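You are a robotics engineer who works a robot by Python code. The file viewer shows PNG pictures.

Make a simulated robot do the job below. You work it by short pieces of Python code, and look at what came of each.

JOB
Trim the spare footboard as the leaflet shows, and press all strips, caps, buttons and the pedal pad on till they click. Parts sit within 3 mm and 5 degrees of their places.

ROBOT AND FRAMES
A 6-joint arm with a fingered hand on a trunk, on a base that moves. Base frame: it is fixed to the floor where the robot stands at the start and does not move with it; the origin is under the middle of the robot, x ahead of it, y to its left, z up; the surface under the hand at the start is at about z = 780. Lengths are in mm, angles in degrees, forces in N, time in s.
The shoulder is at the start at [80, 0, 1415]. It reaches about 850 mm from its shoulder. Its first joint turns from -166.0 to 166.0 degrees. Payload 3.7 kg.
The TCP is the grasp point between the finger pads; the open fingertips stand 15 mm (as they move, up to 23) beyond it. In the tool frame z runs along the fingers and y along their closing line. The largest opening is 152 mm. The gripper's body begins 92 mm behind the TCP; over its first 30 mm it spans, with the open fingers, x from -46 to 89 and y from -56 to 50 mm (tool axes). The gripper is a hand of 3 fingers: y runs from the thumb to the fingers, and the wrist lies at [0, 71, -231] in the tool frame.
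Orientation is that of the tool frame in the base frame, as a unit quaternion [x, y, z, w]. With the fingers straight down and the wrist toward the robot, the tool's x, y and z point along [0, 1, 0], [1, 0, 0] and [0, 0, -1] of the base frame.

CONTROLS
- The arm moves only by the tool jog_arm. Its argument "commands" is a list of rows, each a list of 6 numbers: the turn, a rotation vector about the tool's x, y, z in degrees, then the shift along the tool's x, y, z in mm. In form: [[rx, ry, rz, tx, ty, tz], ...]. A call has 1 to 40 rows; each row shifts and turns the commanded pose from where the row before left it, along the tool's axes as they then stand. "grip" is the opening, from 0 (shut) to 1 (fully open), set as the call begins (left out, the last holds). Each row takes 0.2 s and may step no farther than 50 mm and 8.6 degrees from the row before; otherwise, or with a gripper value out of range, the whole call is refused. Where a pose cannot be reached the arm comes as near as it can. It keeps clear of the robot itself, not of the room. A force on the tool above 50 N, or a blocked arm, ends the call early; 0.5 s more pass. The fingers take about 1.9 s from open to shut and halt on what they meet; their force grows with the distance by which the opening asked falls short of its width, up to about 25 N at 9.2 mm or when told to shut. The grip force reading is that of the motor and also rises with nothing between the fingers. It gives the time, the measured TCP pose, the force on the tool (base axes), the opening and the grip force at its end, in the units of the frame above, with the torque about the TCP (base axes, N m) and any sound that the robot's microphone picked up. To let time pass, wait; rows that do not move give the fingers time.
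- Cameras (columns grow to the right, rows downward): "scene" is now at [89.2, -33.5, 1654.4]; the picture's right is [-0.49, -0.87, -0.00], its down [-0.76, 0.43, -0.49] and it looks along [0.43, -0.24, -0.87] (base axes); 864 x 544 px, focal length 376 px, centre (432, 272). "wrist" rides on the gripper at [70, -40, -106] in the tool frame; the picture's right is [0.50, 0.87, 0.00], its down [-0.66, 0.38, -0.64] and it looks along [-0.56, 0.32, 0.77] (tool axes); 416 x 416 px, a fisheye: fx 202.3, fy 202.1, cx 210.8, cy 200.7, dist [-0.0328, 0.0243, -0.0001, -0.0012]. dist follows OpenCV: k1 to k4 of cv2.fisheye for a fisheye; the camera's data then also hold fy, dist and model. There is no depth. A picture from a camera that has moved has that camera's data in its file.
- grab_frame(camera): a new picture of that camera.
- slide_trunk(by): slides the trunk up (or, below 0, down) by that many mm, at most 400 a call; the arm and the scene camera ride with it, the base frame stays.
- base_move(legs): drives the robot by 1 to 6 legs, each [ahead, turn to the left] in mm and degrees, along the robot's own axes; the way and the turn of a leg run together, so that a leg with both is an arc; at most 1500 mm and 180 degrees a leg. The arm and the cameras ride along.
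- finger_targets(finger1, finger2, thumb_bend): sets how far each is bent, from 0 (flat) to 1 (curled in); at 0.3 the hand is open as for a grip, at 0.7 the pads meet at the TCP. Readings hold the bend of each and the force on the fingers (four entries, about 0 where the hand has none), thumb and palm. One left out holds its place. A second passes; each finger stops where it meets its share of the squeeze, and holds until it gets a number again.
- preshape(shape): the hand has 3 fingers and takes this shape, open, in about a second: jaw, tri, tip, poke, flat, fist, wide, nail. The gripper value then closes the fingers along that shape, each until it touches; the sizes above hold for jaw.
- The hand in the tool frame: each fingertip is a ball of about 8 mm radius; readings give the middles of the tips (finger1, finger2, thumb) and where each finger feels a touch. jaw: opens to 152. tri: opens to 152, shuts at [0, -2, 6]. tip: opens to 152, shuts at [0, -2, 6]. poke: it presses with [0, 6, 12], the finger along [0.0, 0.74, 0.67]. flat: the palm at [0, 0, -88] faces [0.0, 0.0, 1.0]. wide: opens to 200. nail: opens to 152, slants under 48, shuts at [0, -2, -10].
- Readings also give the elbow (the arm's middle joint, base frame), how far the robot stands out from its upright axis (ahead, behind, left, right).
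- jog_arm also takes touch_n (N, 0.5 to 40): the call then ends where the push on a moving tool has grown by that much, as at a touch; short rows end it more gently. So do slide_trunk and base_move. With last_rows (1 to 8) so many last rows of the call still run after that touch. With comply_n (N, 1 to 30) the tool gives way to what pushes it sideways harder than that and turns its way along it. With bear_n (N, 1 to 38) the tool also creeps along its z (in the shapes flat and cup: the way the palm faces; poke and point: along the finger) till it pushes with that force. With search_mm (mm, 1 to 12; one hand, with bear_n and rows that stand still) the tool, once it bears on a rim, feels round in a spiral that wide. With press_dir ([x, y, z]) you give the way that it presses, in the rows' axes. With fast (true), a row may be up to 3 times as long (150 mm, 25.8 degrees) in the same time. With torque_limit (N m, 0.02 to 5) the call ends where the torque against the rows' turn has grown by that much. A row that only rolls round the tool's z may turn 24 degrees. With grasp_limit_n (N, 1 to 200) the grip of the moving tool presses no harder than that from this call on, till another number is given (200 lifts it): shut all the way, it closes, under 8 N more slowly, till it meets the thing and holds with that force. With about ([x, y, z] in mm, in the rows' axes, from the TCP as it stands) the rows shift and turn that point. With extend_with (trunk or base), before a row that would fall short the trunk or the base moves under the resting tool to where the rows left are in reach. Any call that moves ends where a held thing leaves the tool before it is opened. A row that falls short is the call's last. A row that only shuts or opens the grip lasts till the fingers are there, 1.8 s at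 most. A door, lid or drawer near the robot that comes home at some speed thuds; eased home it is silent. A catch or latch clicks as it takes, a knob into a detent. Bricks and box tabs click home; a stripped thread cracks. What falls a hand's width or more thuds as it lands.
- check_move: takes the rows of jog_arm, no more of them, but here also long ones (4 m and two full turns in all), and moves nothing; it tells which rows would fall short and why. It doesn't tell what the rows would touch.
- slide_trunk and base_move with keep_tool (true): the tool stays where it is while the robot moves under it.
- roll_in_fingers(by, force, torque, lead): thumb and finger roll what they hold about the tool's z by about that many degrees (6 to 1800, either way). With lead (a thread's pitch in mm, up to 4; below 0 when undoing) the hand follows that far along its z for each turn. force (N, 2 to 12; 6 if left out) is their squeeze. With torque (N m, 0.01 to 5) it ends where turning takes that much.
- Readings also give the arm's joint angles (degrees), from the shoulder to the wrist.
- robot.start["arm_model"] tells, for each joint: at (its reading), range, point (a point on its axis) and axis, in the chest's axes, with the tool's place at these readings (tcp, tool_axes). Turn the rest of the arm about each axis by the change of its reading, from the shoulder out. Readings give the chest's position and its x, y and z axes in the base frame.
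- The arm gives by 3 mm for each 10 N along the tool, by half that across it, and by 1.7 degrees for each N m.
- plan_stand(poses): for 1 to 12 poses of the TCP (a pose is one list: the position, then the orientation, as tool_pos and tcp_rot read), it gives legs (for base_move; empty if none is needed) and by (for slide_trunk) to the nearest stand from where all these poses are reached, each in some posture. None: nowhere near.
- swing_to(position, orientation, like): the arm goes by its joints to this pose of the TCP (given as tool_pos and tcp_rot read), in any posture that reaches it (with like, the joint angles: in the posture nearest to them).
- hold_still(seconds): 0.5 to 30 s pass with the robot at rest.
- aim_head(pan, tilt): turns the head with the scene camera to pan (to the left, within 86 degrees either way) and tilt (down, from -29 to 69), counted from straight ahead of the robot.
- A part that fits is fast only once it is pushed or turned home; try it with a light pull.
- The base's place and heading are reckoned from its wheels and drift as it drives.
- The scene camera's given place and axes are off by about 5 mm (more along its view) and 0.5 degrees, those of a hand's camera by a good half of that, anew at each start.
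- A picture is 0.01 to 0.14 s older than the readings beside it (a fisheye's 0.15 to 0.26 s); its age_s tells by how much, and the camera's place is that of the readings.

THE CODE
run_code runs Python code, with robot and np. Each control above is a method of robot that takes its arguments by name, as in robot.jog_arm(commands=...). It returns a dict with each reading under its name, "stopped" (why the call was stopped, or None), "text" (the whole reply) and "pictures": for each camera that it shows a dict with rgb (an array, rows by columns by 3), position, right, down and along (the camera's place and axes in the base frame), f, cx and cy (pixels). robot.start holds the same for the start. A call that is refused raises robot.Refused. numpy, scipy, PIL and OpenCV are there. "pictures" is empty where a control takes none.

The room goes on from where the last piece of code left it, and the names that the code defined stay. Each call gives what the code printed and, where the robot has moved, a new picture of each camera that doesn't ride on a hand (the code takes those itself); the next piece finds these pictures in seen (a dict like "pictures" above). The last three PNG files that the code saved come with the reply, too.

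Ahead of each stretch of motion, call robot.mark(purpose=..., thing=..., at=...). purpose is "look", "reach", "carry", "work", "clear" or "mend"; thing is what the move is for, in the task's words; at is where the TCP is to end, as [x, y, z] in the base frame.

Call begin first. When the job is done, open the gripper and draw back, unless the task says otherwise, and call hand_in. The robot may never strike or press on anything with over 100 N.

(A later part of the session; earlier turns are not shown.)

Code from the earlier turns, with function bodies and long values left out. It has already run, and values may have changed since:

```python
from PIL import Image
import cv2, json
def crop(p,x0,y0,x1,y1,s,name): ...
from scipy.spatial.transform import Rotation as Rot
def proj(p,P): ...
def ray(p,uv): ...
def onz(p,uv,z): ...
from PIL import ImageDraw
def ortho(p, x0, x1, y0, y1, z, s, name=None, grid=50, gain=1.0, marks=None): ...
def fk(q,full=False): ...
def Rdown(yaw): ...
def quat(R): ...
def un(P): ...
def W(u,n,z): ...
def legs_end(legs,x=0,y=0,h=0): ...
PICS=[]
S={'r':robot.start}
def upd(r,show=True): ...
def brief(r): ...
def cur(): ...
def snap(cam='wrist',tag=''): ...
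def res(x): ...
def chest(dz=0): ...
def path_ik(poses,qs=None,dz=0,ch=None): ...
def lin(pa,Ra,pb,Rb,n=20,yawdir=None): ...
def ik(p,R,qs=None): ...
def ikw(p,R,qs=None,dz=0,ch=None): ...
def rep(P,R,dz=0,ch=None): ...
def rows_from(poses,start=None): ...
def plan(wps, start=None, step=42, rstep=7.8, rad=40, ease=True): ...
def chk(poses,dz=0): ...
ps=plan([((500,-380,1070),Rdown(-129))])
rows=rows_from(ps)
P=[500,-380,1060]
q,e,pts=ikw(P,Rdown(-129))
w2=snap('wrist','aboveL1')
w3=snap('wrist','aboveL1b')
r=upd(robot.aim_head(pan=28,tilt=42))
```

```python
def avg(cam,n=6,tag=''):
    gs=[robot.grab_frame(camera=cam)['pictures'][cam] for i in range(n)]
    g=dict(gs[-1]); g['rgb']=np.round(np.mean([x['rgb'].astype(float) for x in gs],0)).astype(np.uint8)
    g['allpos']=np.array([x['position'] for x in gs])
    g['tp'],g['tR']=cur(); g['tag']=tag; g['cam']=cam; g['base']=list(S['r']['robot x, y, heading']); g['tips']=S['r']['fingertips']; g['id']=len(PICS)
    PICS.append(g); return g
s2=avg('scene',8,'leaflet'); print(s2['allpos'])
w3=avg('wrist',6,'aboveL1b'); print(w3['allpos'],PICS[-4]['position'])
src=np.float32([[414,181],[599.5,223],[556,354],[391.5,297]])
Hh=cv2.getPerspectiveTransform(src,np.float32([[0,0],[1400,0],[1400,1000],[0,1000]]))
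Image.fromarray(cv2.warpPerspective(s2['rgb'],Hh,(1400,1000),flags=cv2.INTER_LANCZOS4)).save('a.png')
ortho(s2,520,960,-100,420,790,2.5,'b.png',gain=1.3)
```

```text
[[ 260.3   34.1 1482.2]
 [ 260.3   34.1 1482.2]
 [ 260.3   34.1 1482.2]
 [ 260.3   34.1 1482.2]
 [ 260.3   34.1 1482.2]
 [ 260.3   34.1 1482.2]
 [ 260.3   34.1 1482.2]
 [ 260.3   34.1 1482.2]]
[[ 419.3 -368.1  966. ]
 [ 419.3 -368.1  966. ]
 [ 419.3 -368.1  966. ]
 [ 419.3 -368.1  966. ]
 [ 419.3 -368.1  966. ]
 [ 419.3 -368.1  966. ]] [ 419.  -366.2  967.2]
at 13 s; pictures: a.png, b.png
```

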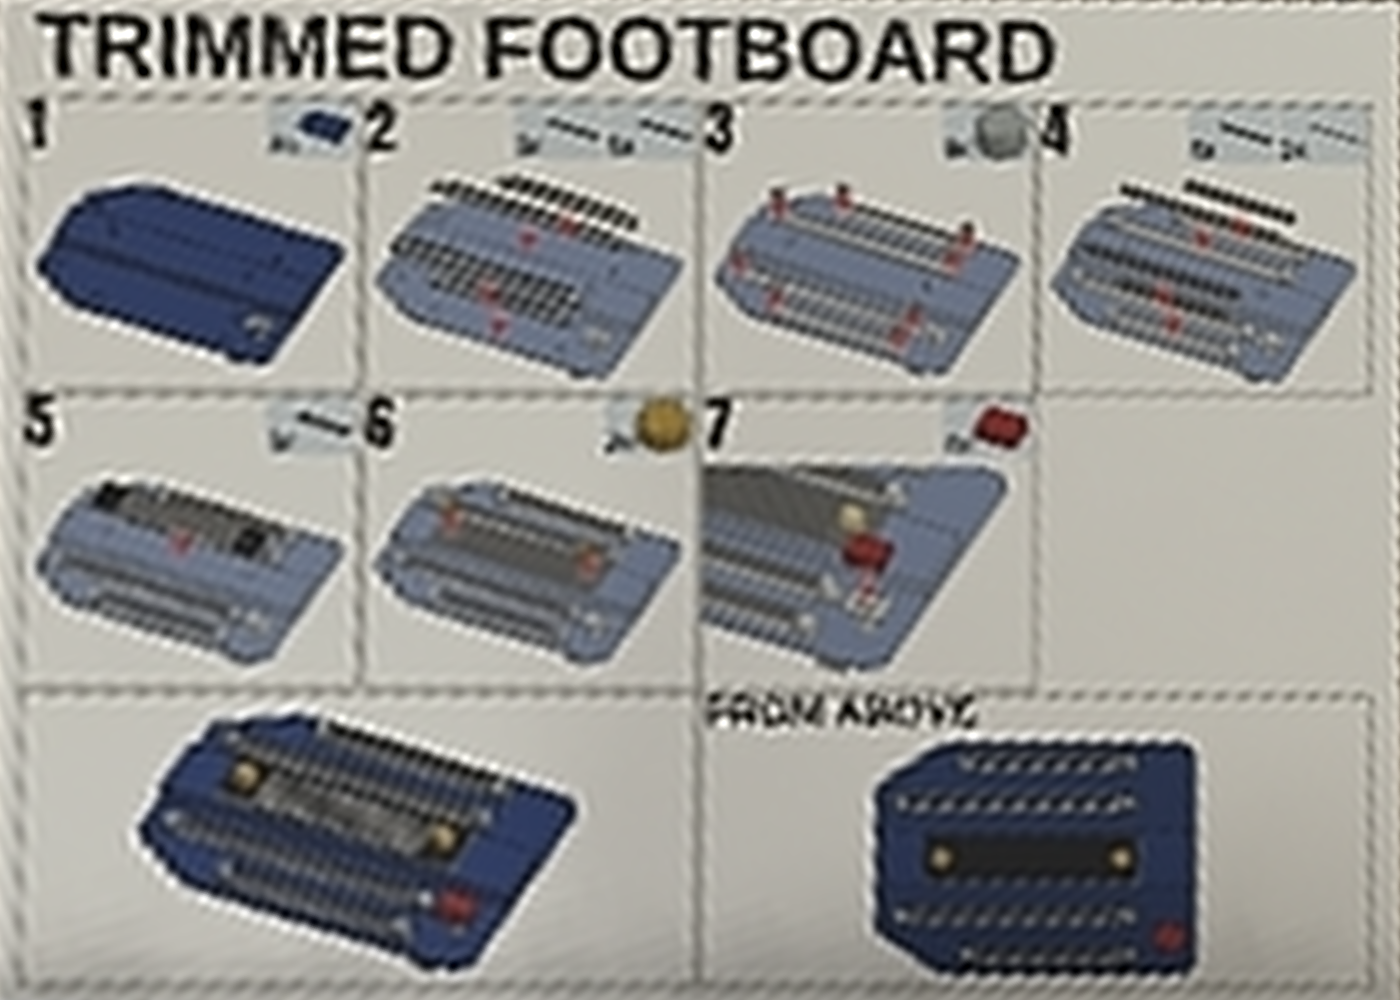

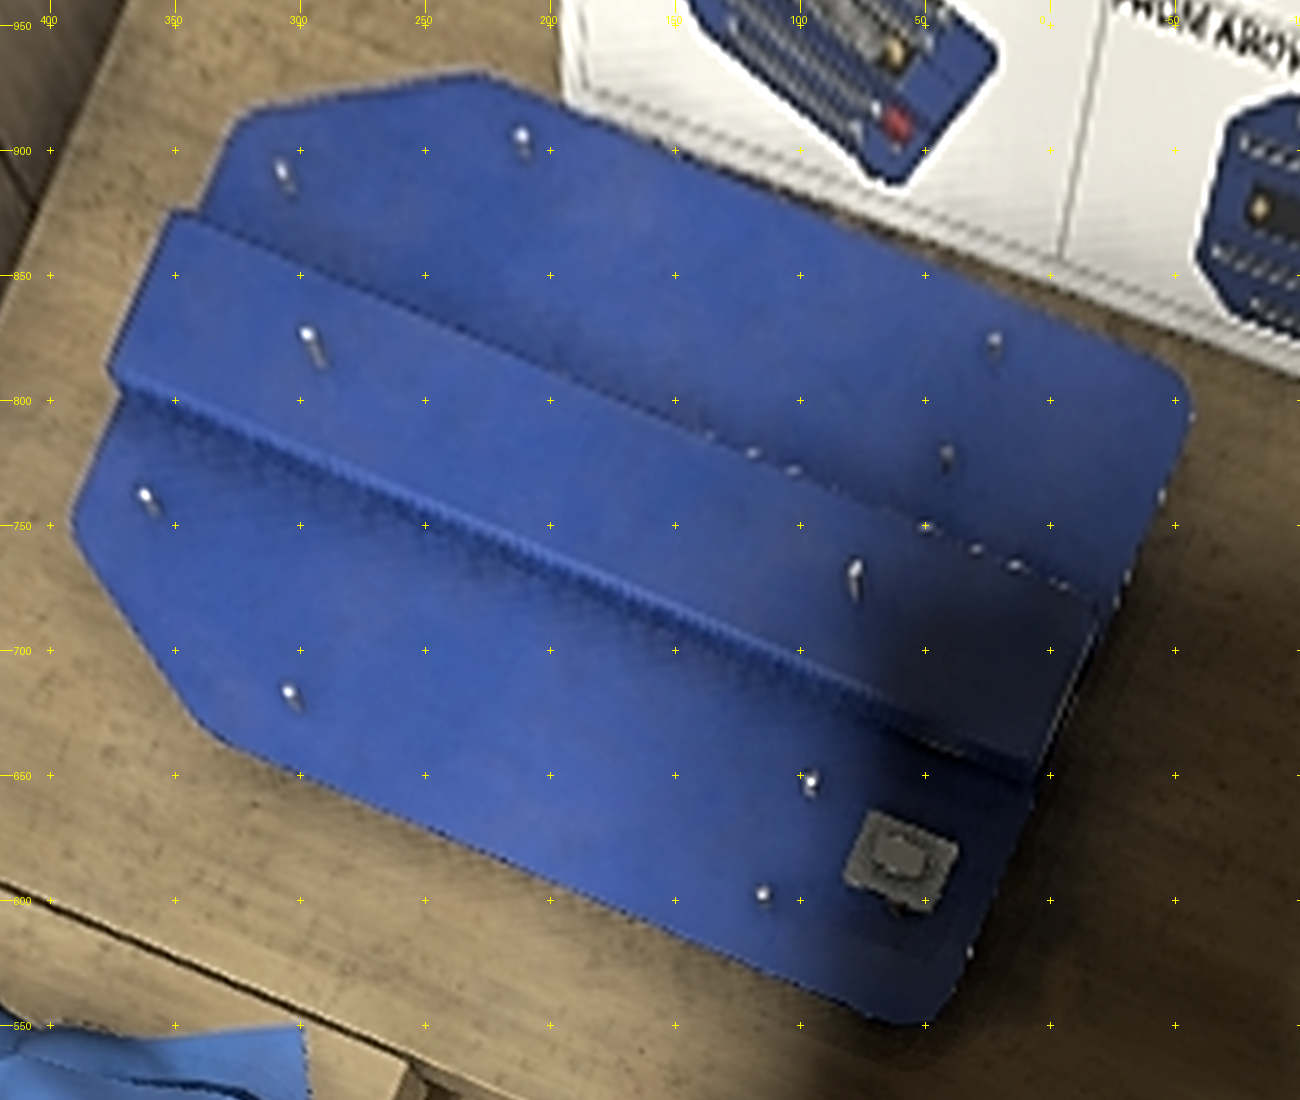

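```python
def camR(g): 
    M=np.stack([g['right'],g['down'],g['along']],1); U_,S_,V_=np.linalg.svd(M); return U_@V_
for g in PICS:
    if g['cam']=='wrist':
        print(g['id'],g['tag'],(g['tR'].T@(g['position']-g['tp'])).round(2),(g['tR'].T@camR(g)).T.round(3).tolist())
wa=[g for g in PICS if g['cam']=='wrist' and g['tag']=='aboveL1b']
a,b=[cv2.cvtColor(g['rgb'],cv2.COLOR_RGB2GRAY).astype(np.float32) for g in wa]
print('shift between the two pictures',cv2.phaseCorrelate(a[20:200,120:300],b[20:200,120:300]))
def show(g,name,box=(0,0,416,416),s=2.5,pts=None,circ=None,gain=1.0,gamma=1.0,lines=None):
    x0,y0,x1,y1=box
    im=g['rgb'][y0:y1,x0:x1].astype(float)
    im=np.clip(255*(im*gain/255)**gamma,0,255).astype(np.uint8)
    I=Image.fromarray(im).resize((int((x1-x0)*s),int((y1-y0)*s)),Image.BICUBIC); d=ImageDraw.Draw(I)
    tf=lambda uv:((uv[0]+OFF-x0)*s,(uv[1]+OFF-y0)*s)
    for uv in (pts if pts is not None else []):
        u,v=tf(uv); d.line([(u-5,v),(u+5,v)],fill=(255,0,0)); d.line([(u,v-5),(u,v+5)],fill=(255,0,0))
    for Ln in (lines or []):
        d.line([tf(uv) for uv in Ln],fill=(255,0,0))
    if name: I.save(name)
    return I
OFF=0.5
def ball(g,C,r):
    d=C-g['position']; L=np.linalg.norm(d); d=d/L; a=np.cross(d,[0.3,0.5,0.8]); a/=np.linalg.norm(a); b=np.cross(d,a); t=np.linspace(0,2*np.pi,40)[:,None]
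    return proj(g,C+r*(np.cos(t)*a+np.sin(t)*b))
tips=[w3['tp']+w3['tR']@np.array(t) for t in w3['tips']]
show(w3,'a.png',(40,80,380,300),4,lines=[ball(w3,t,8) for t in tips])
```

```text
0 start [  69.65  -43.45 -108.14] [[0.5, 0.866, -0.001], [-0.661, 0.381, -0.647], [-0.56, 0.324, 0.763]]
2 standP [  70.57  -41.4  -104.77] [[0.498, 0.867, -0.0], [-0.664, 0.381, -0.643], [-0.558, 0.321, 0.766]]
4 aboveL1 [  70.79  -41.06 -106.33] [[0.501, 0.865, -0.003], [-0.665, 0.383, -0.642], [-0.554, 0.323, 0.767]]
5 aboveL1b [  70.23  -40.71 -107.6 ] [[0.501, 0.865, -0.0], [-0.663, 0.384, -0.643], [-0.556, 0.322, 0.766]]
8 aboveL1b [  69.78  -41.63 -106.03] [[0.501, 0.865, 0.002], [-0.662, 0.385, -0.643], [-0.557, 0.321, 0.766]]
shift between the two pictures ((-0.08309058518838697, 0.08244169383870315), 0.9957918814670892)
at 13 s; pictures: a.png
```

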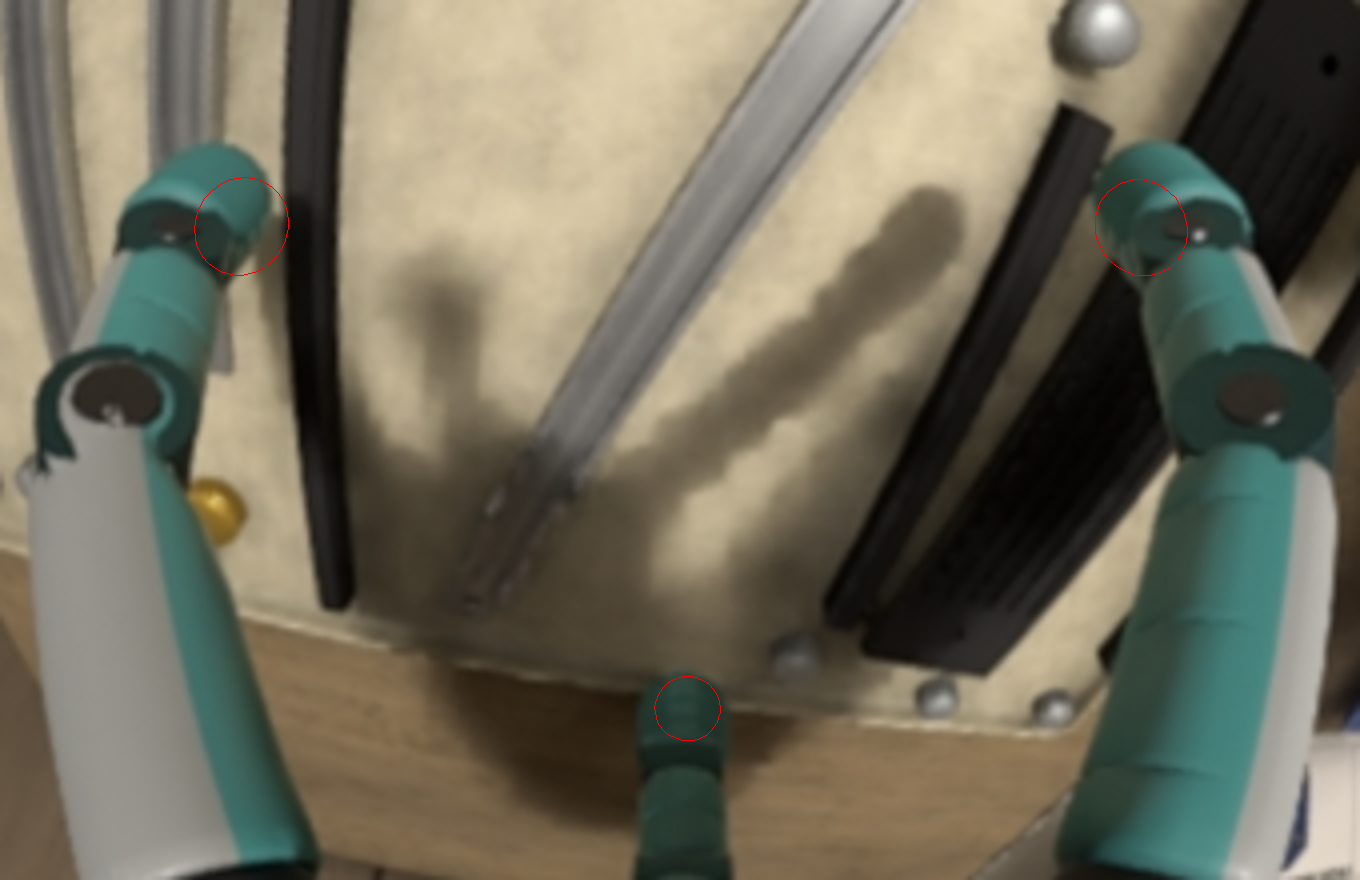

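```python
CMD={'p':None,'R':None}
def jog(poses,start=None,show_=True,extra=None,**kw):
    rows=rows_from(poses,start)+(extra or [])
    r=upd(robot.jog_arm(commands=rows,**kw),show_)
    CMD['p'],CMD['R']=poses[-1]
    return r
ps=plan([((486.6,-369.4,815),Rdown(-129.4))],step=12)
robot.mark(purpose='reach',thing='long metal strip',at=[486.6,-369.4,790])
r=jog(ps,grip=0.195); print(r['text'])
w4=avg('wrist',4,'preL1')
show(w4,'a.png')
ortho(w4,330,680,-560,-200,785,3,'b.png',gain=1.0)
```

```text
t 14.4 pos [488.1, -368.2, 814.7] un [-149.6  592.8] yaw -129.01 z [-0.0024  0.0051 -1.    ] F [-0.5, 0.0, 0.1] T [-0.02, 0.01, 0.03] w 69.1 gf 0.0 stop None {"joints allow a turn about the tool's z of": [10.0, -60.0]}
time: 14.4
tool_pos: [488.1, -368.2, 814.7]
tcp_rot: [0.334, 0.943, 0.002, -0.002]
wrist_force: [-0.5, 0.0, 0.1]
torque: [-0.02, 0.01, 0.03]
gripper_width: 69.1
grip_force: 0.0
shape: nail
bend: [0.58, 0.58, 0.49]
finger forces: [0.1, 0.0, 0.0, 0.1, 0.0, 0.0]
fingertips: [[31.5, 18.0, -3.7], [-31.7, 17.8, -4.1], [0.1, -49.1, 5.4]]
joint angles: [22.8, 30.8, 0.0, 89.7, -42.3, -109.1, -115.5]
elbow: [363.0, -138.3, 943.2]
joints allow a turn about the tool's z of: [10.0, -60.0]
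trunk travel left (down, up): [-575.0, 265.0]
robot x, y, heading: [148.6, 39.7, -23.6]
stands out: [556.0, 268.0, 304.0, 322.0]
chest position: [145.8, 39.9, 1217.1]
chest axes: [[0.9185, -0.3955, 0.0], [0.3955, 0.9185, 0.0], [0.0, 0.0, 1.0]]
head pan, tilt: [27.9, 42.0]
at 15 s; pictures: scene, a.png, b.png
```

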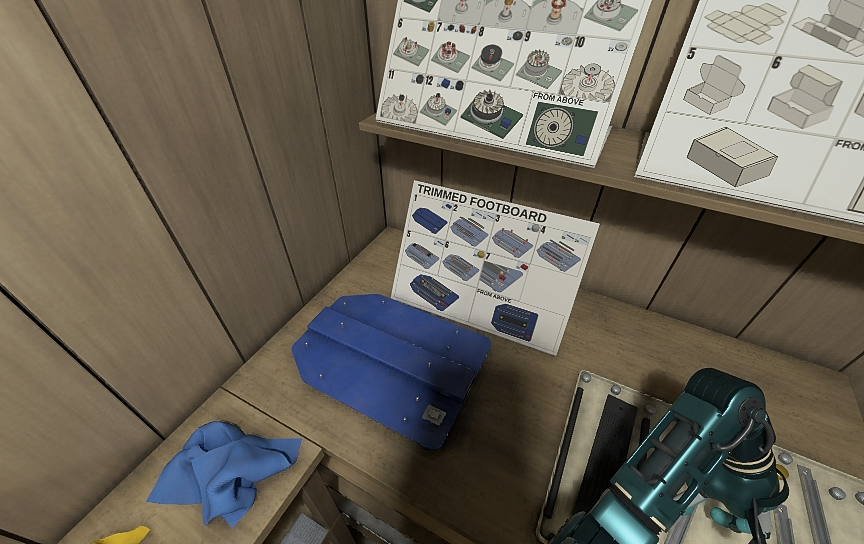

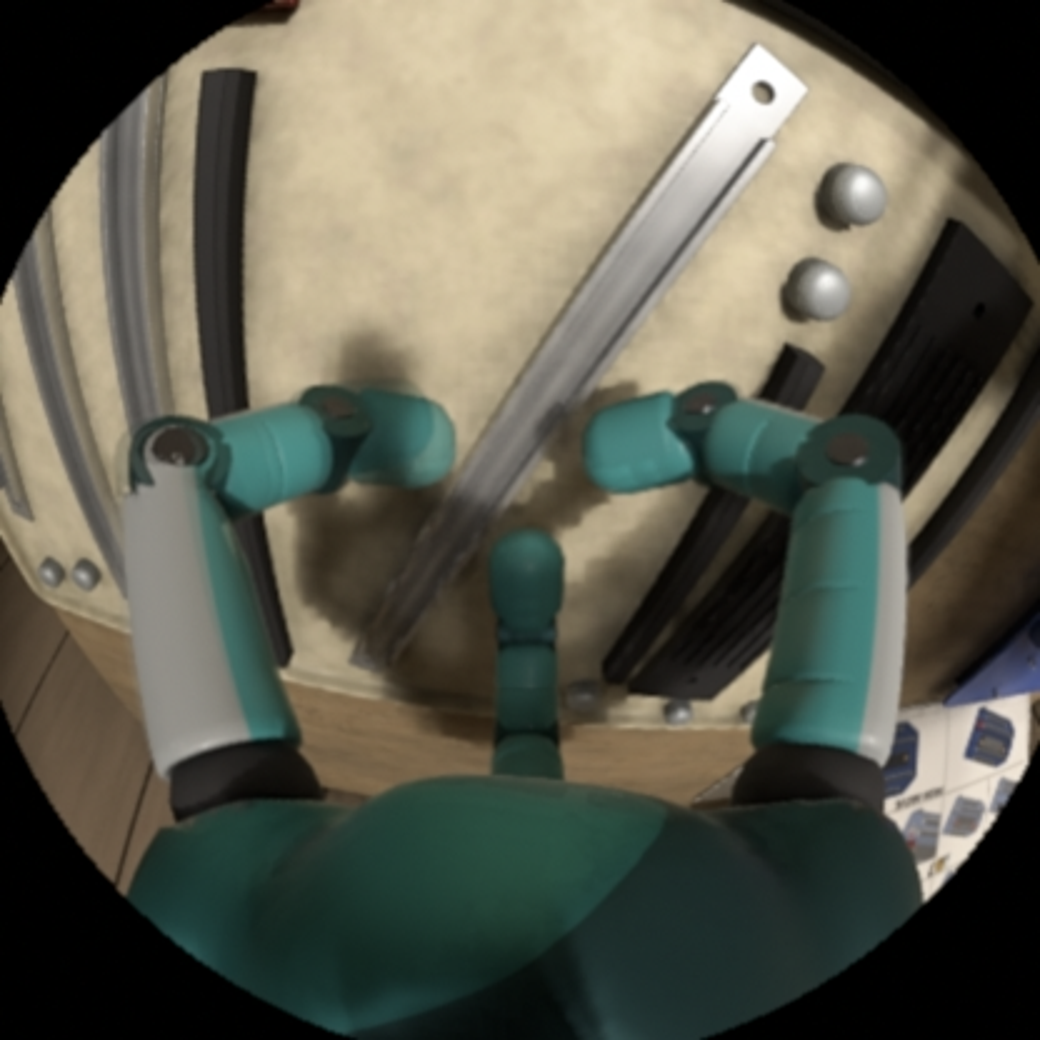

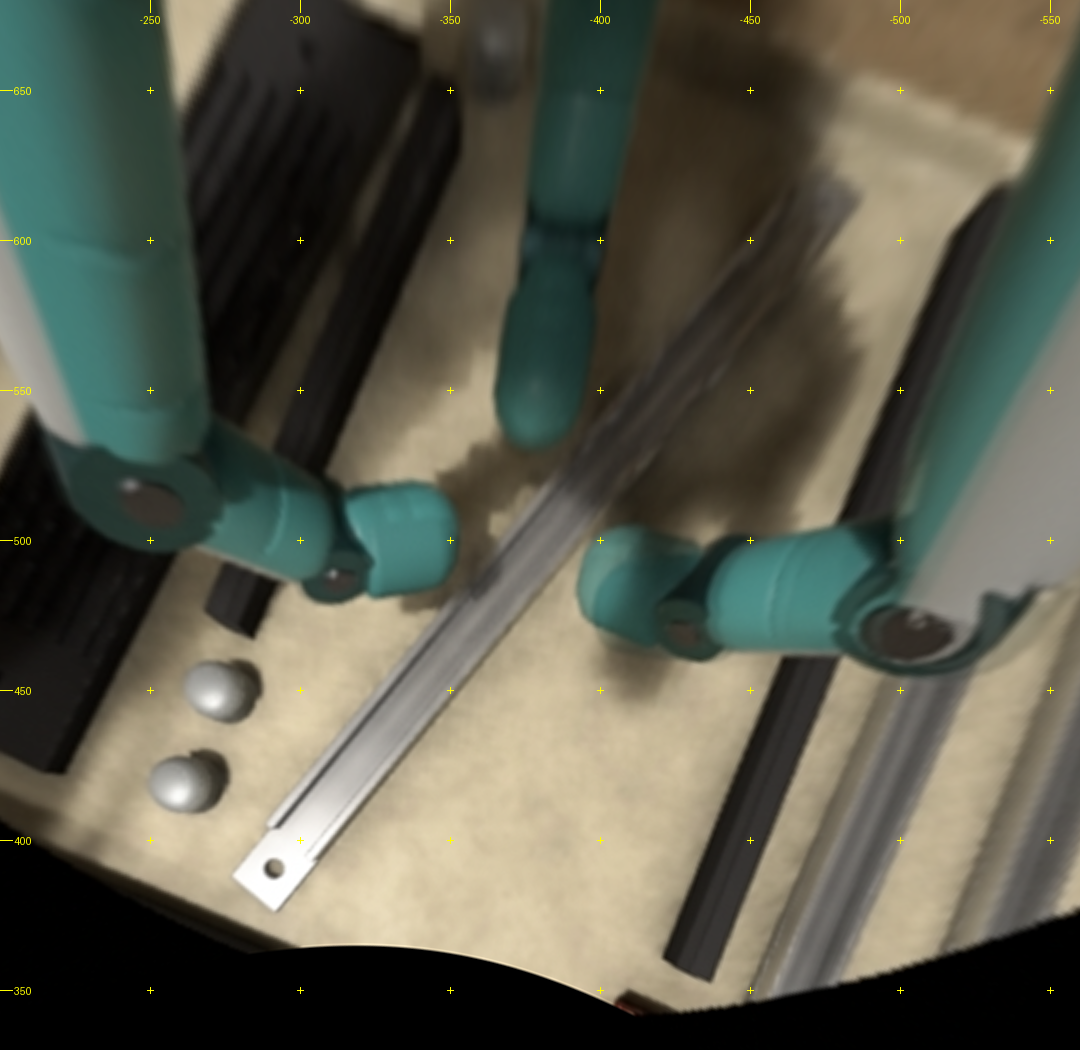

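```python
r=upd(robot.hold_still(seconds=0.5)); print(r['fingertips'],r['bend'])
w4=avg('wrist',4,'preL1')
CT=np.array([69.6,-40.2,-106.0]); 
c30,s30=np.cos(np.radians(30)),0.5; c40,s40=np.cos(np.radians(40)),np.sin(np.radians(40))
CR=np.array([[s30,c30,0],[-c30*c40,s30*c40,-s40],[-c30*s40,s30*s40,c40]]).T
def toolcam(g):
    h=dict(g); h['position']=CT; h['right'],h['down'],h['along']=CR.T; return h
h=toolcam(w4)
show(h,'a.png',(120,130,300,280),7,lines=[ball(h,np.array(t),8) for t in r['fingertips']],pts=[proj(h,np.array([0,0,z])) for z in (0,10,20,30)],gamma=0.8)
print(w4['position'],w4['tR'].T@(w4['position']-w4['tp']))
```

```text
t 15.6 pos [488.1, -368.3, 814.8] un [-149.7  592.9] yaw -129.26 z [-0.0018  0.007  -1.    ] F [-0.1, 0.0, -0.1] T [0.0, 0.01, -0.02] w 29.5 gf 0.1 stop None {'mean force': [0.31, 0.3, -0.08]}
[[20.2, 10.7, -10.2], [-20.2, 10.5, -10.3], [0.2, -22.5, -10.1]] [0.68, 0.68, 0.54]
[ 405.3 -356.2  921.4] [  72.38262354  -42.57352313 -106.36757465]
at 16 s; pictures: scene, a.png
```

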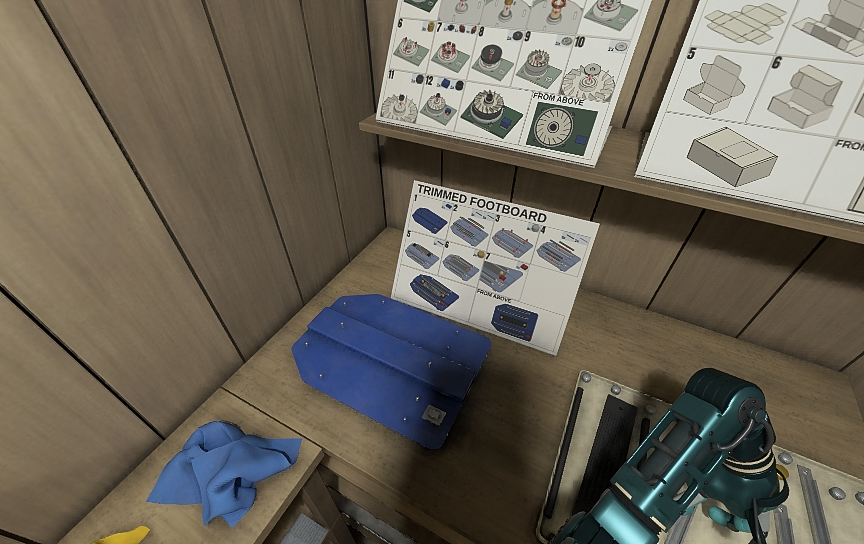

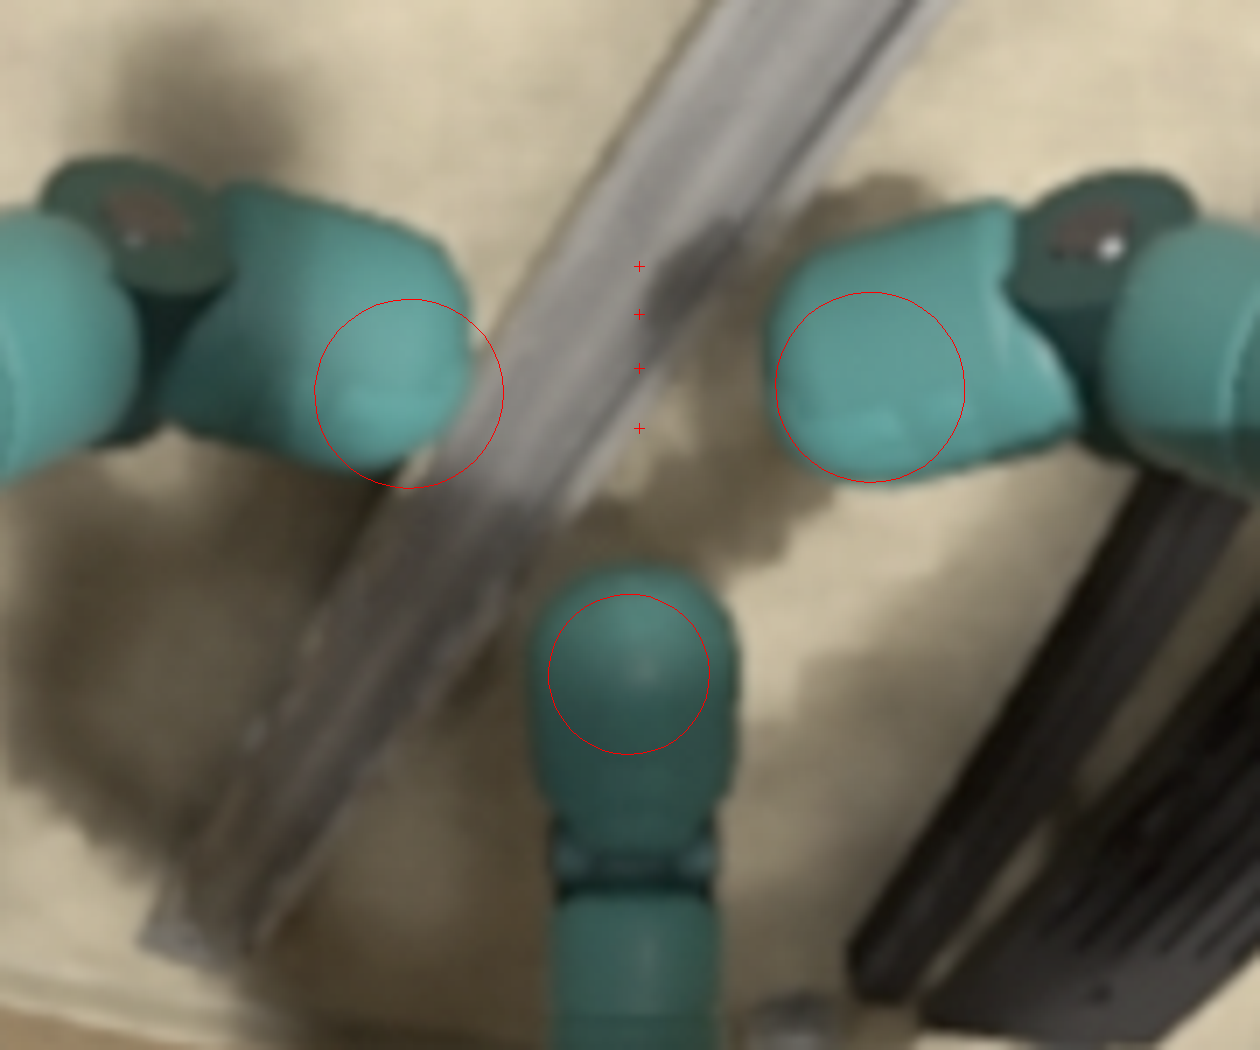

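```python
def tortho(g,x0,x1,y0,y1,z,s,name=None,gain=1.0,gamma=1.0,grid=10,vl=(),hl=(),marks=(),sx=None):
    # tool frame view: picture right = +x (toward the camera's side), down = +y ; plane z=const in tool frame (z may be a function)
    h=toolcam(g); sx=sx or s
    xs=x0+np.arange(int((x1-x0)*sx))/sx; ys=y0+np.arange(int((y1-y0)*s))/s
    X,Y=np.meshgrid(xs,ys); Zz=z(X,Y) if callable(z) else np.full_like(X,z)
    uv=proj(h,np.stack([X,Y,Zz],-1)).astype(np.float32)
    im=cv2.remap(g['rgb'],uv[...,0],uv[...,1],cv2.INTER_CUBIC)
    if name is None: return im,xs,ys
    I=Image.fromarray(np.clip(255*(im*gain/255.)**gamma,0,255).astype(np.uint8)); d=ImageDraw.Draw(I)
    for x in np.arange(np.ceil(x0/grid)*grid,x1,grid):
        u=(x-x0)*sx; d.line([(u,0),(u,8)],fill=(255,255,0))
        if grid*sx>=28 or round(x/grid)%5==0: d.text((u-8,10),str(int(x)),fill=(255,255,0))
    for y in np.arange(np.ceil(y0/grid)*grid,y1,grid):
        v=(y-y0)*s; d.line([(0,v),(8,v)],fill=(255,255,0)); d.text((10,v-5),str(int(y)),fill=(255,255,0))
    for y in hl:
        for u in range(0,len(xs),16): d.line([(u,(y-y0)*s),(u+4,(y-y0)*s)],fill=(255,0,0))
    for x in vl:
        for v in range(0,len(ys),16): d.line([((x-x0)*sx,v),((x-x0)*sx,v+4)],fill=(255,0,0))
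    for m in marks:
        u=(m[0]-x0)*sx; v=(m[1]-y0)*s; d.line([(u-6,v),(u+6,v)],fill=(0,255,0)); d.line([(u,v-6),(u,v+6)],fill=(0,255,0))
    if name!='-': I.save(name)
    return I
tortho(w4,-190,150,-40,40,28.5,8,'a.png',sx=4,hl=(-9.2,0,9.2),gamma=0.8)
```

```text
at 16 s; pictures: a.png
```

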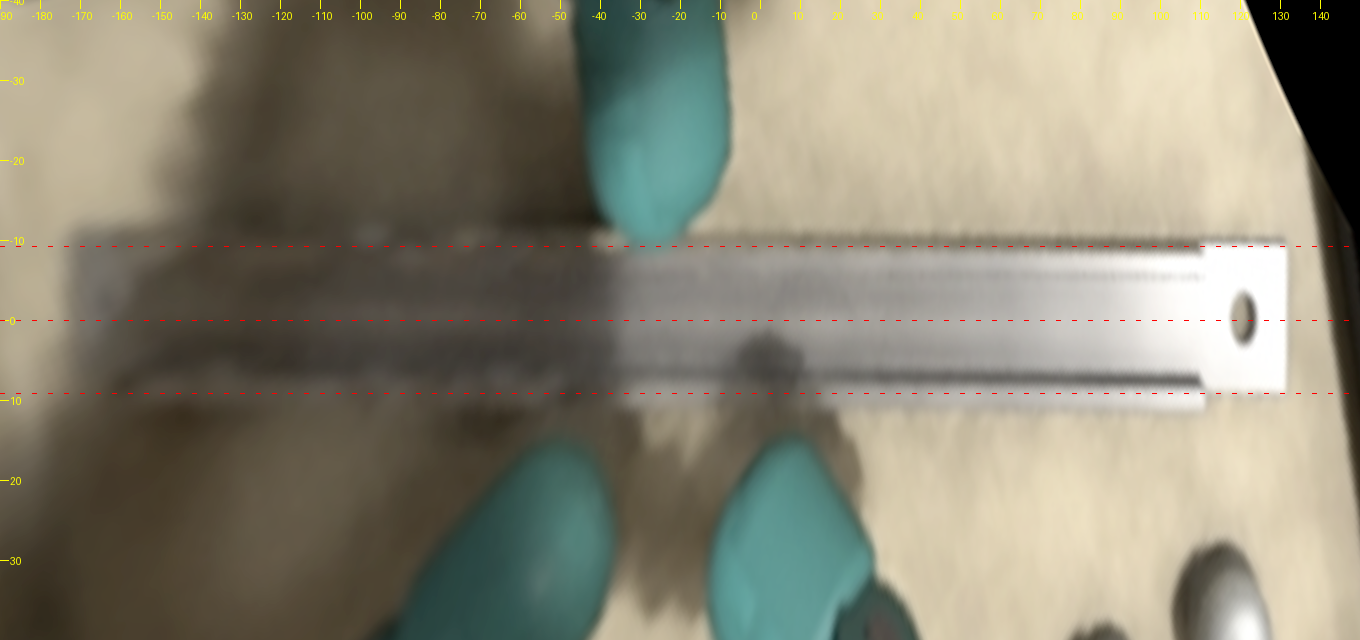

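```python
def rel(rows,show_=True,**kw):
    return upd(robot.jog_arm(commands=[[float(v) for v in x] for x in rows],**kw),show_)
robot.mark(purpose='reach',thing='long metal strip',at=[491,-364,786])
r=rel([[0,0,0,0,3.4,5],[0,0,0,0,2,6],[0,0,0,0,0,5],[0,0,0,0,0,4],[0,0,0,0,0,3]]+[[0,0,0,0,0,2]]*7,grip=0.29,touch_n=3)
print(r['text'])
w5=avg('wrist',4,'touchL1')
show(w5,'a.png')
tortho(w5,-190,150,-40,40,0,8,'b.png',sx=4,hl=(-15.4,-6.2,3),gamma=0.8)
```

```text
t 18.7 pos [490.6, -364.5, 781.7] un [-145.2  593.7] yaw -129.26 z [ 1.0e-04  6.3e-03 -1.0e+00] F [0.1, 0.4, 0.1] T [0.0, -0.02, -0.01] w 42.9 gf 0.0 stop stopped in row 12: the force on the tool changed by as much as was asked; the commanded pose now lies on the row's line, as far along as the tool got {'touch': [None, None, [0.1, -29.5, -2.3]], "joints allow a turn about the tool's z of": [20.0, -60.0], 'stopped in row 12': "the force on the tool changed by as much as was asked; the commanded pose now lies on the row's line, as far along as the tool got"}
time: 18.7
tool_pos: [490.6, -364.5, 781.7]
tcp_rot: [0.336, 0.942, 0.003, -0.001]
wrist_force: [0.1, 0.4, 0.1]
torque: [0.0, -0.02, -0.01]
gripper_width: 42.9
grip_force: 0.0
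shape: nail
bend: [0.63, 0.63, 0.5]
finger forces: [0.2, 0.1, 0.0, 0.1, 0.4, 0.0]
fingertips: [[25.6, 15.0, -10.7], [-26.6, 16.0, -10.1], [0.2, -30.0, -10.2]]
touch: [-, -, [0.1, -29.5, -2.3]]
joint angles: [22.0, 28.9, 0.0, 85.8, -41.3, -105.2, -110.9]
elbow: [358.6, -135.4, 936.2]
joints allow a turn about the tool's z of: [20.0, -60.0]
trunk travel left (down, up): [-578.0, 262.0]
robot x, y, heading: [148.6, 39.7, -23.6]
stands out: [558.0, 268.0, 304.0, 317.0]
chest position: [145.7, 40.0, 1217.0]
chest axes: [[0.9185, -0.3954, 0.0001], [0.3954, 0.9185, 0.0], [-0.0001, 0.0001, 1.0]]
head pan, tilt: [27.9, 42.0]
stopped in row 12: the force on the tool changed by as much as was asked; the commanded pose now lies on the row's line, as far along as the tool got
at 19 s; pictures: scene, a.png, b.png
```

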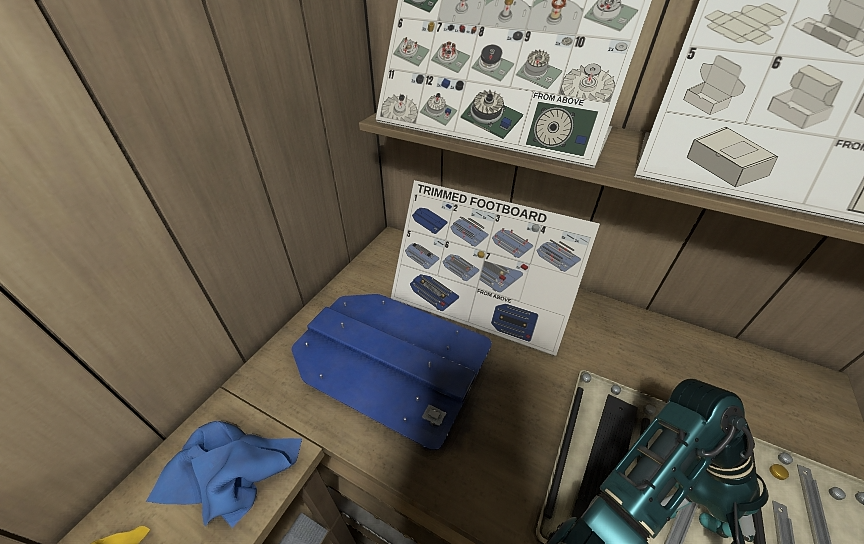

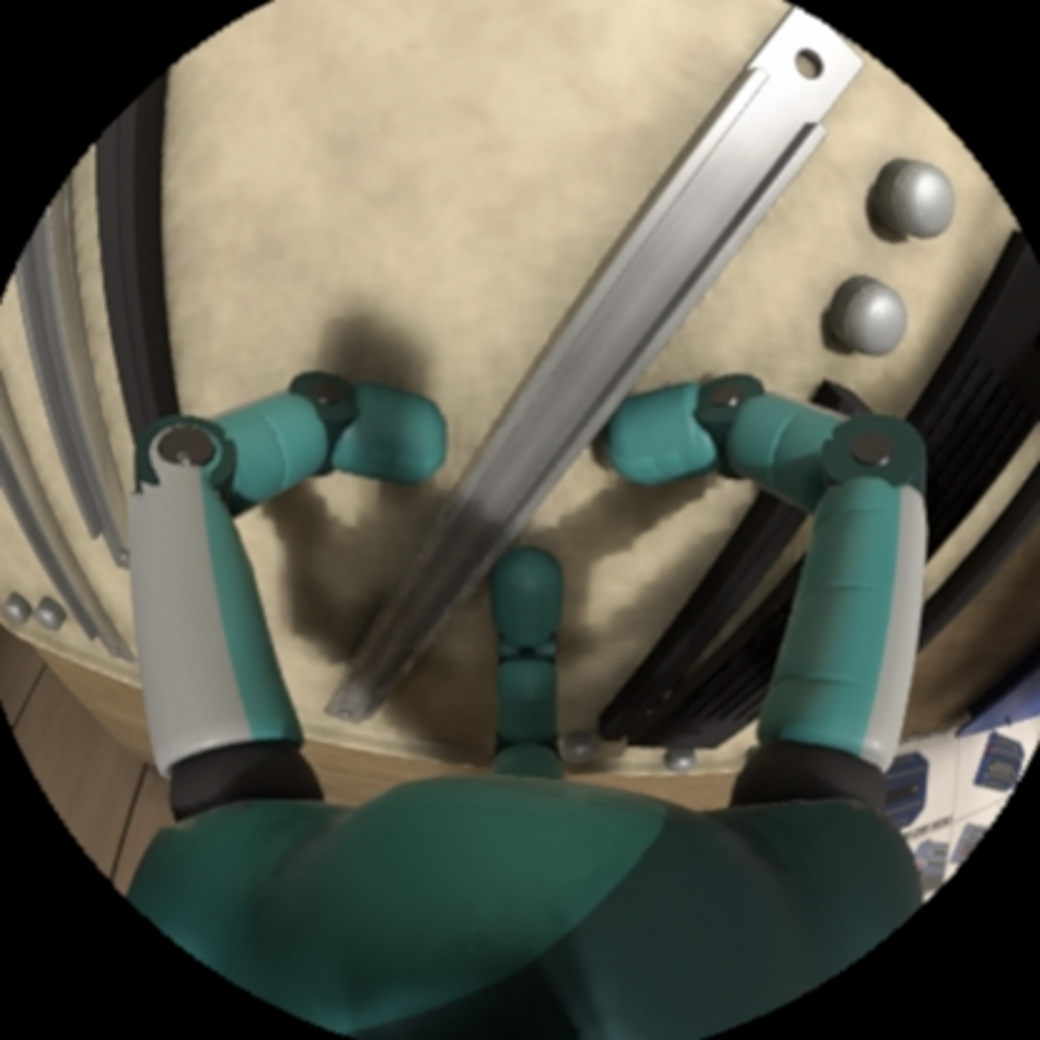

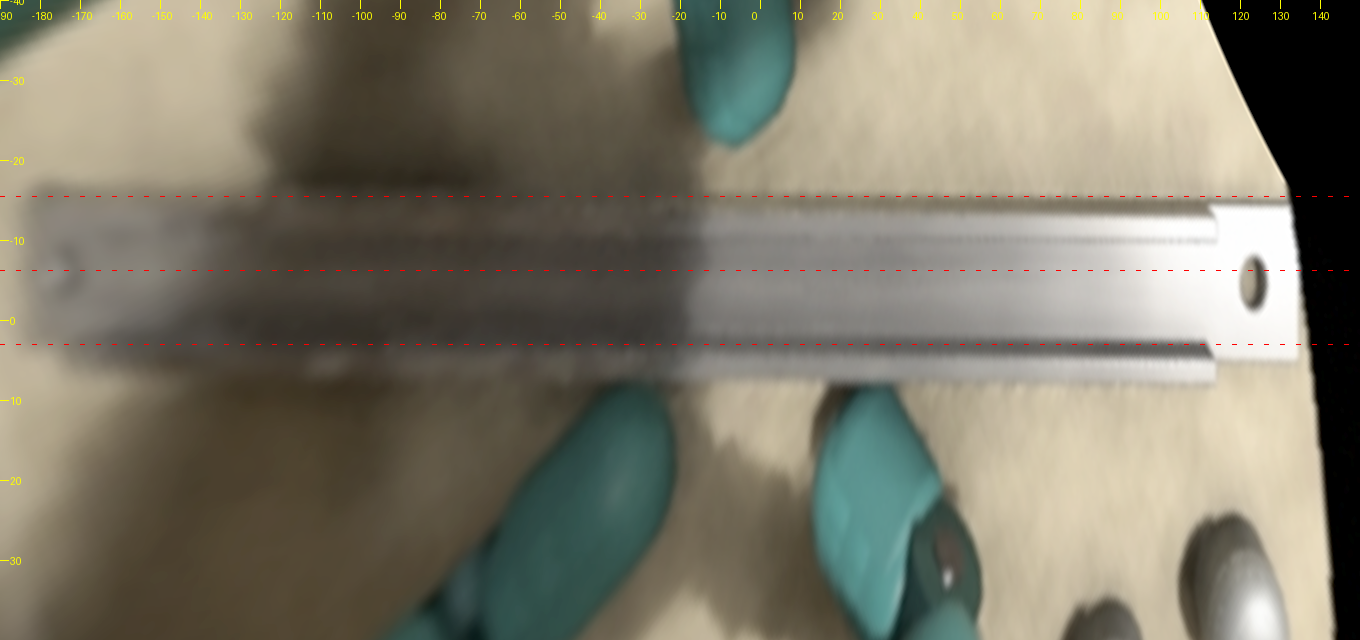

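```python
robot.mark(purpose='reach',thing='long metal strip',at=[490.6,-364.5,781.5])
r=rel([[0,0,0,0,0,0]],grip=0,grasp_limit_n=8,bear_n=3)
print(r['text'])
w6=avg('wrist',4,'closedL1')
show(w6,'a.png')
tortho(w6,-190,150,-40,40,-4,8,'b.png',sx=4,hl=(-15.4,-6.2,3),gamma=0.8)
```

```text
t 20.0 pos [490.5, -364.4, 781.6] un [-145.1  593.6] yaw -129.26 z [-0.0018  0.007  -1.    ] F [0.5, 0.4, 3.0] T [0.02, 0.04, 0.02] w 27.3 gf 0.0 stop None {'touch': [[14.4, 5.8, -4.1], None, [-0.3, -19.5, -6.4]], "joints allow a turn about the tool's z of": [20.0, -60.0]}
time: 20.0
tool_pos: [490.5, -364.4, 781.6]
tcp_rot: [0.336, 0.942, 0.003, -0.002]
wrist_force: [0.5, 0.4, 3.0]
torque: [0.02, 0.04, 0.02]
gripper_width: 27.3
grip_force: 0.0
shape: nail
bend: [0.71, 0.68, 0.53]
finger forces: [3.9, 0.0, 0.0, 0.0, 1.5, 0.1]
fingertips: [[15.3, 8.3, -9.7], [-19.9, 11.3, -10.2], [0.3, -25.2, -10.1]]
touch: [[14.4, 5.8, -4.1], -, [-0.3, -19.5, -6.4]]
joint angles: [22.0, 28.9, 0.0, 85.7, -41.3, -105.1, -110.9]
elbow: [357.9, -134.4, 934.3]
joints allow a turn about the tool's z of: [20.0, -60.0]
trunk travel left (down, up): [-578.0, 262.0]
robot x, y, heading: [148.6, 39.7, -23.6]
stands out: [553.0, 268.0, 304.0, 314.0]
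chest position: [145.5, 40.4, 1217.0]
chest axes: [[0.9185, -0.3954, 0.0004], [0.3954, 0.9185, -0.0003], [-0.0002, 0.0004, 1.0]]
head pan, tilt: [27.9, 42.0]
at 20 s; pictures: scene, a.png, b.png
```

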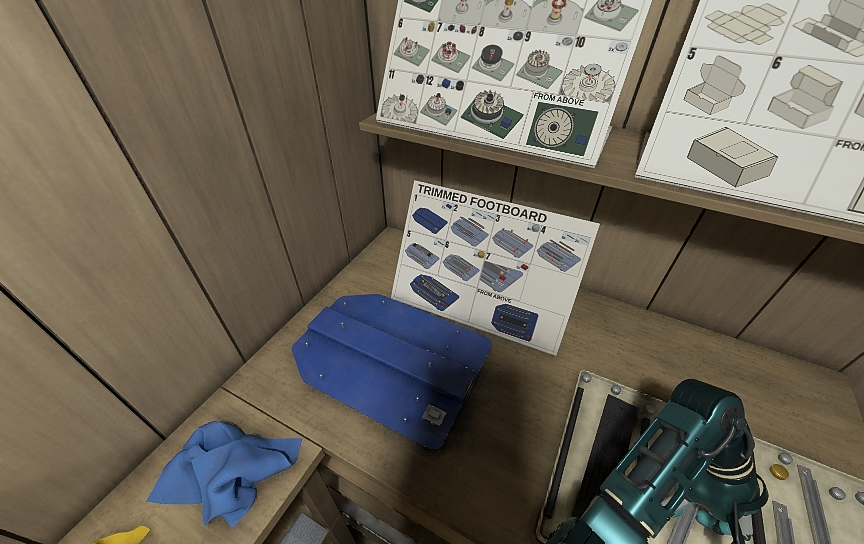

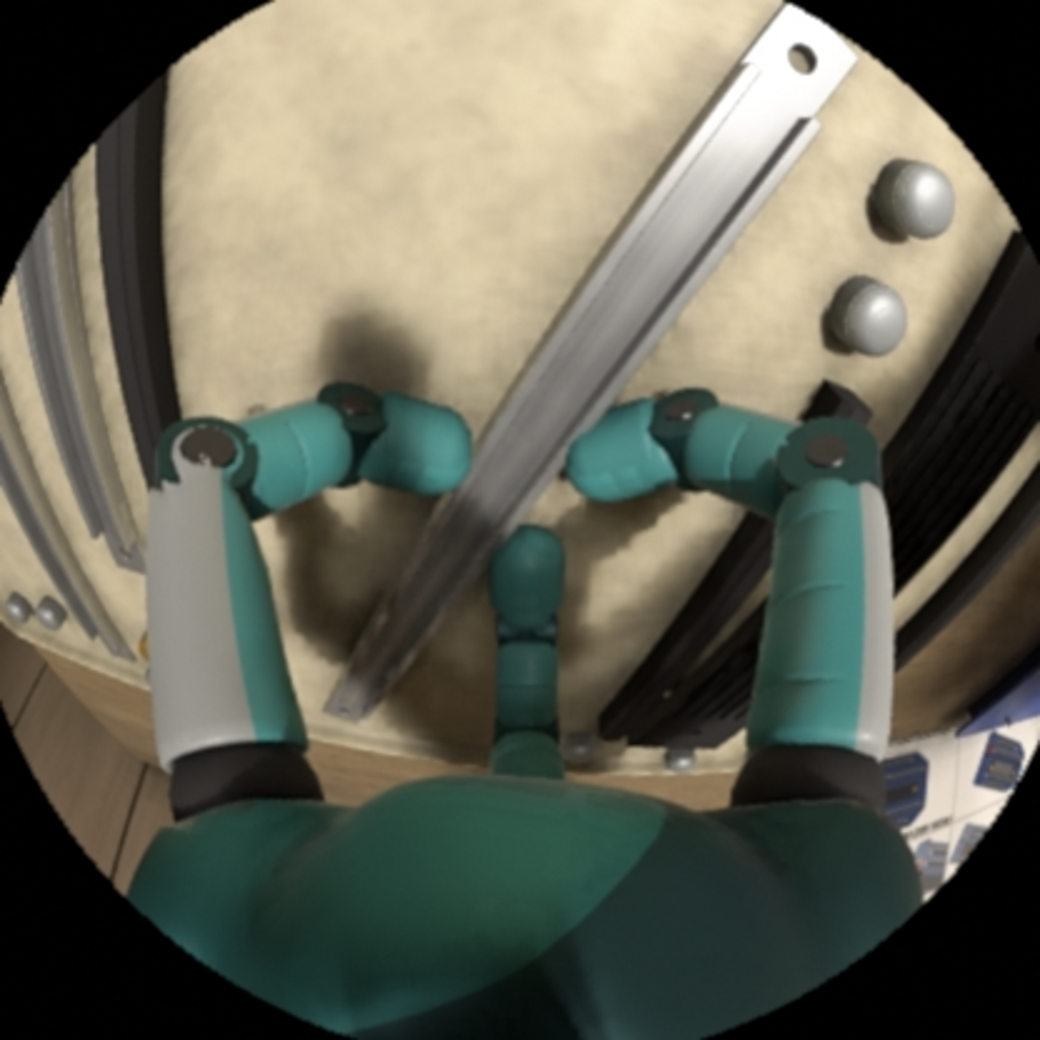

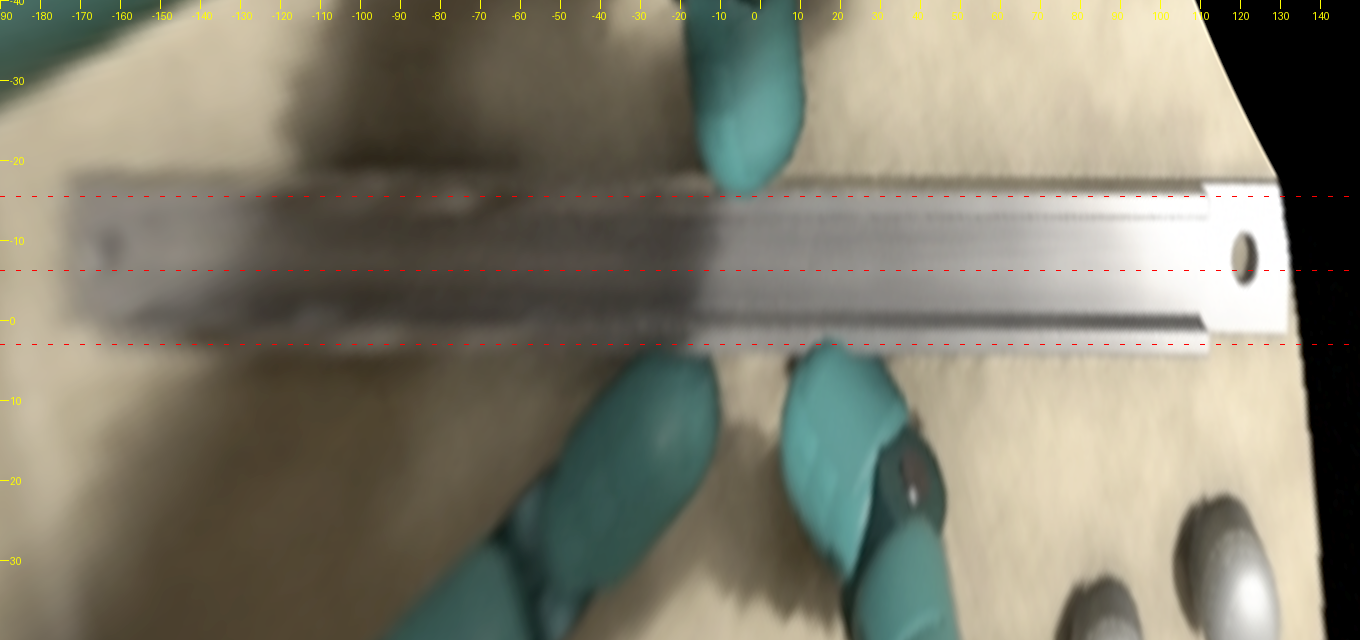

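```python
def fing(r): print('   tips',r['fingertips'],'ff',r['finger forces'],'bend',r['bend'])
r=rel([[0,0,0,0,0,0]]*4,grip=0,grasp_limit_n=8,bear_n=3); fing(r)
w6=avg('wrist',4,'closedL1')
tortho(w6,-190,150,-40,40,-4,8,'b.png',sx=4,hl=(-15.4,-6.2,3),gamma=0.8)
```

```text
t 20.9 pos [490.4, -364.5, 781.5] un [-145.3  593.5] yaw -129.26 z [-0.0024  0.0051 -1.    ] F [0.2, 0.5, 2.2] T [0.04, 0.02, 0.02] w 23.3 gf 8.2 stop None {'mean force': [0.01, 0.09, 2.5], 'touch': [[11.1, 0.9, -5.3], [-12.6, 1.0, -7.6], [-0.3, -18.0, -9.3]], "joints allow a turn about the tool's z of": [20.0, -60.0]}
   tips [[13.0, 7.0, -10.7], [-15.2, 9.1, -12.3], [-0.4, -24.6, -9.8]] ff [7.3, 2.9, 0.1, 0.0, 10.8, 0.1] bend [0.72, 0.72, 0.53]
at 21 s; pictures: scene, b.png
```

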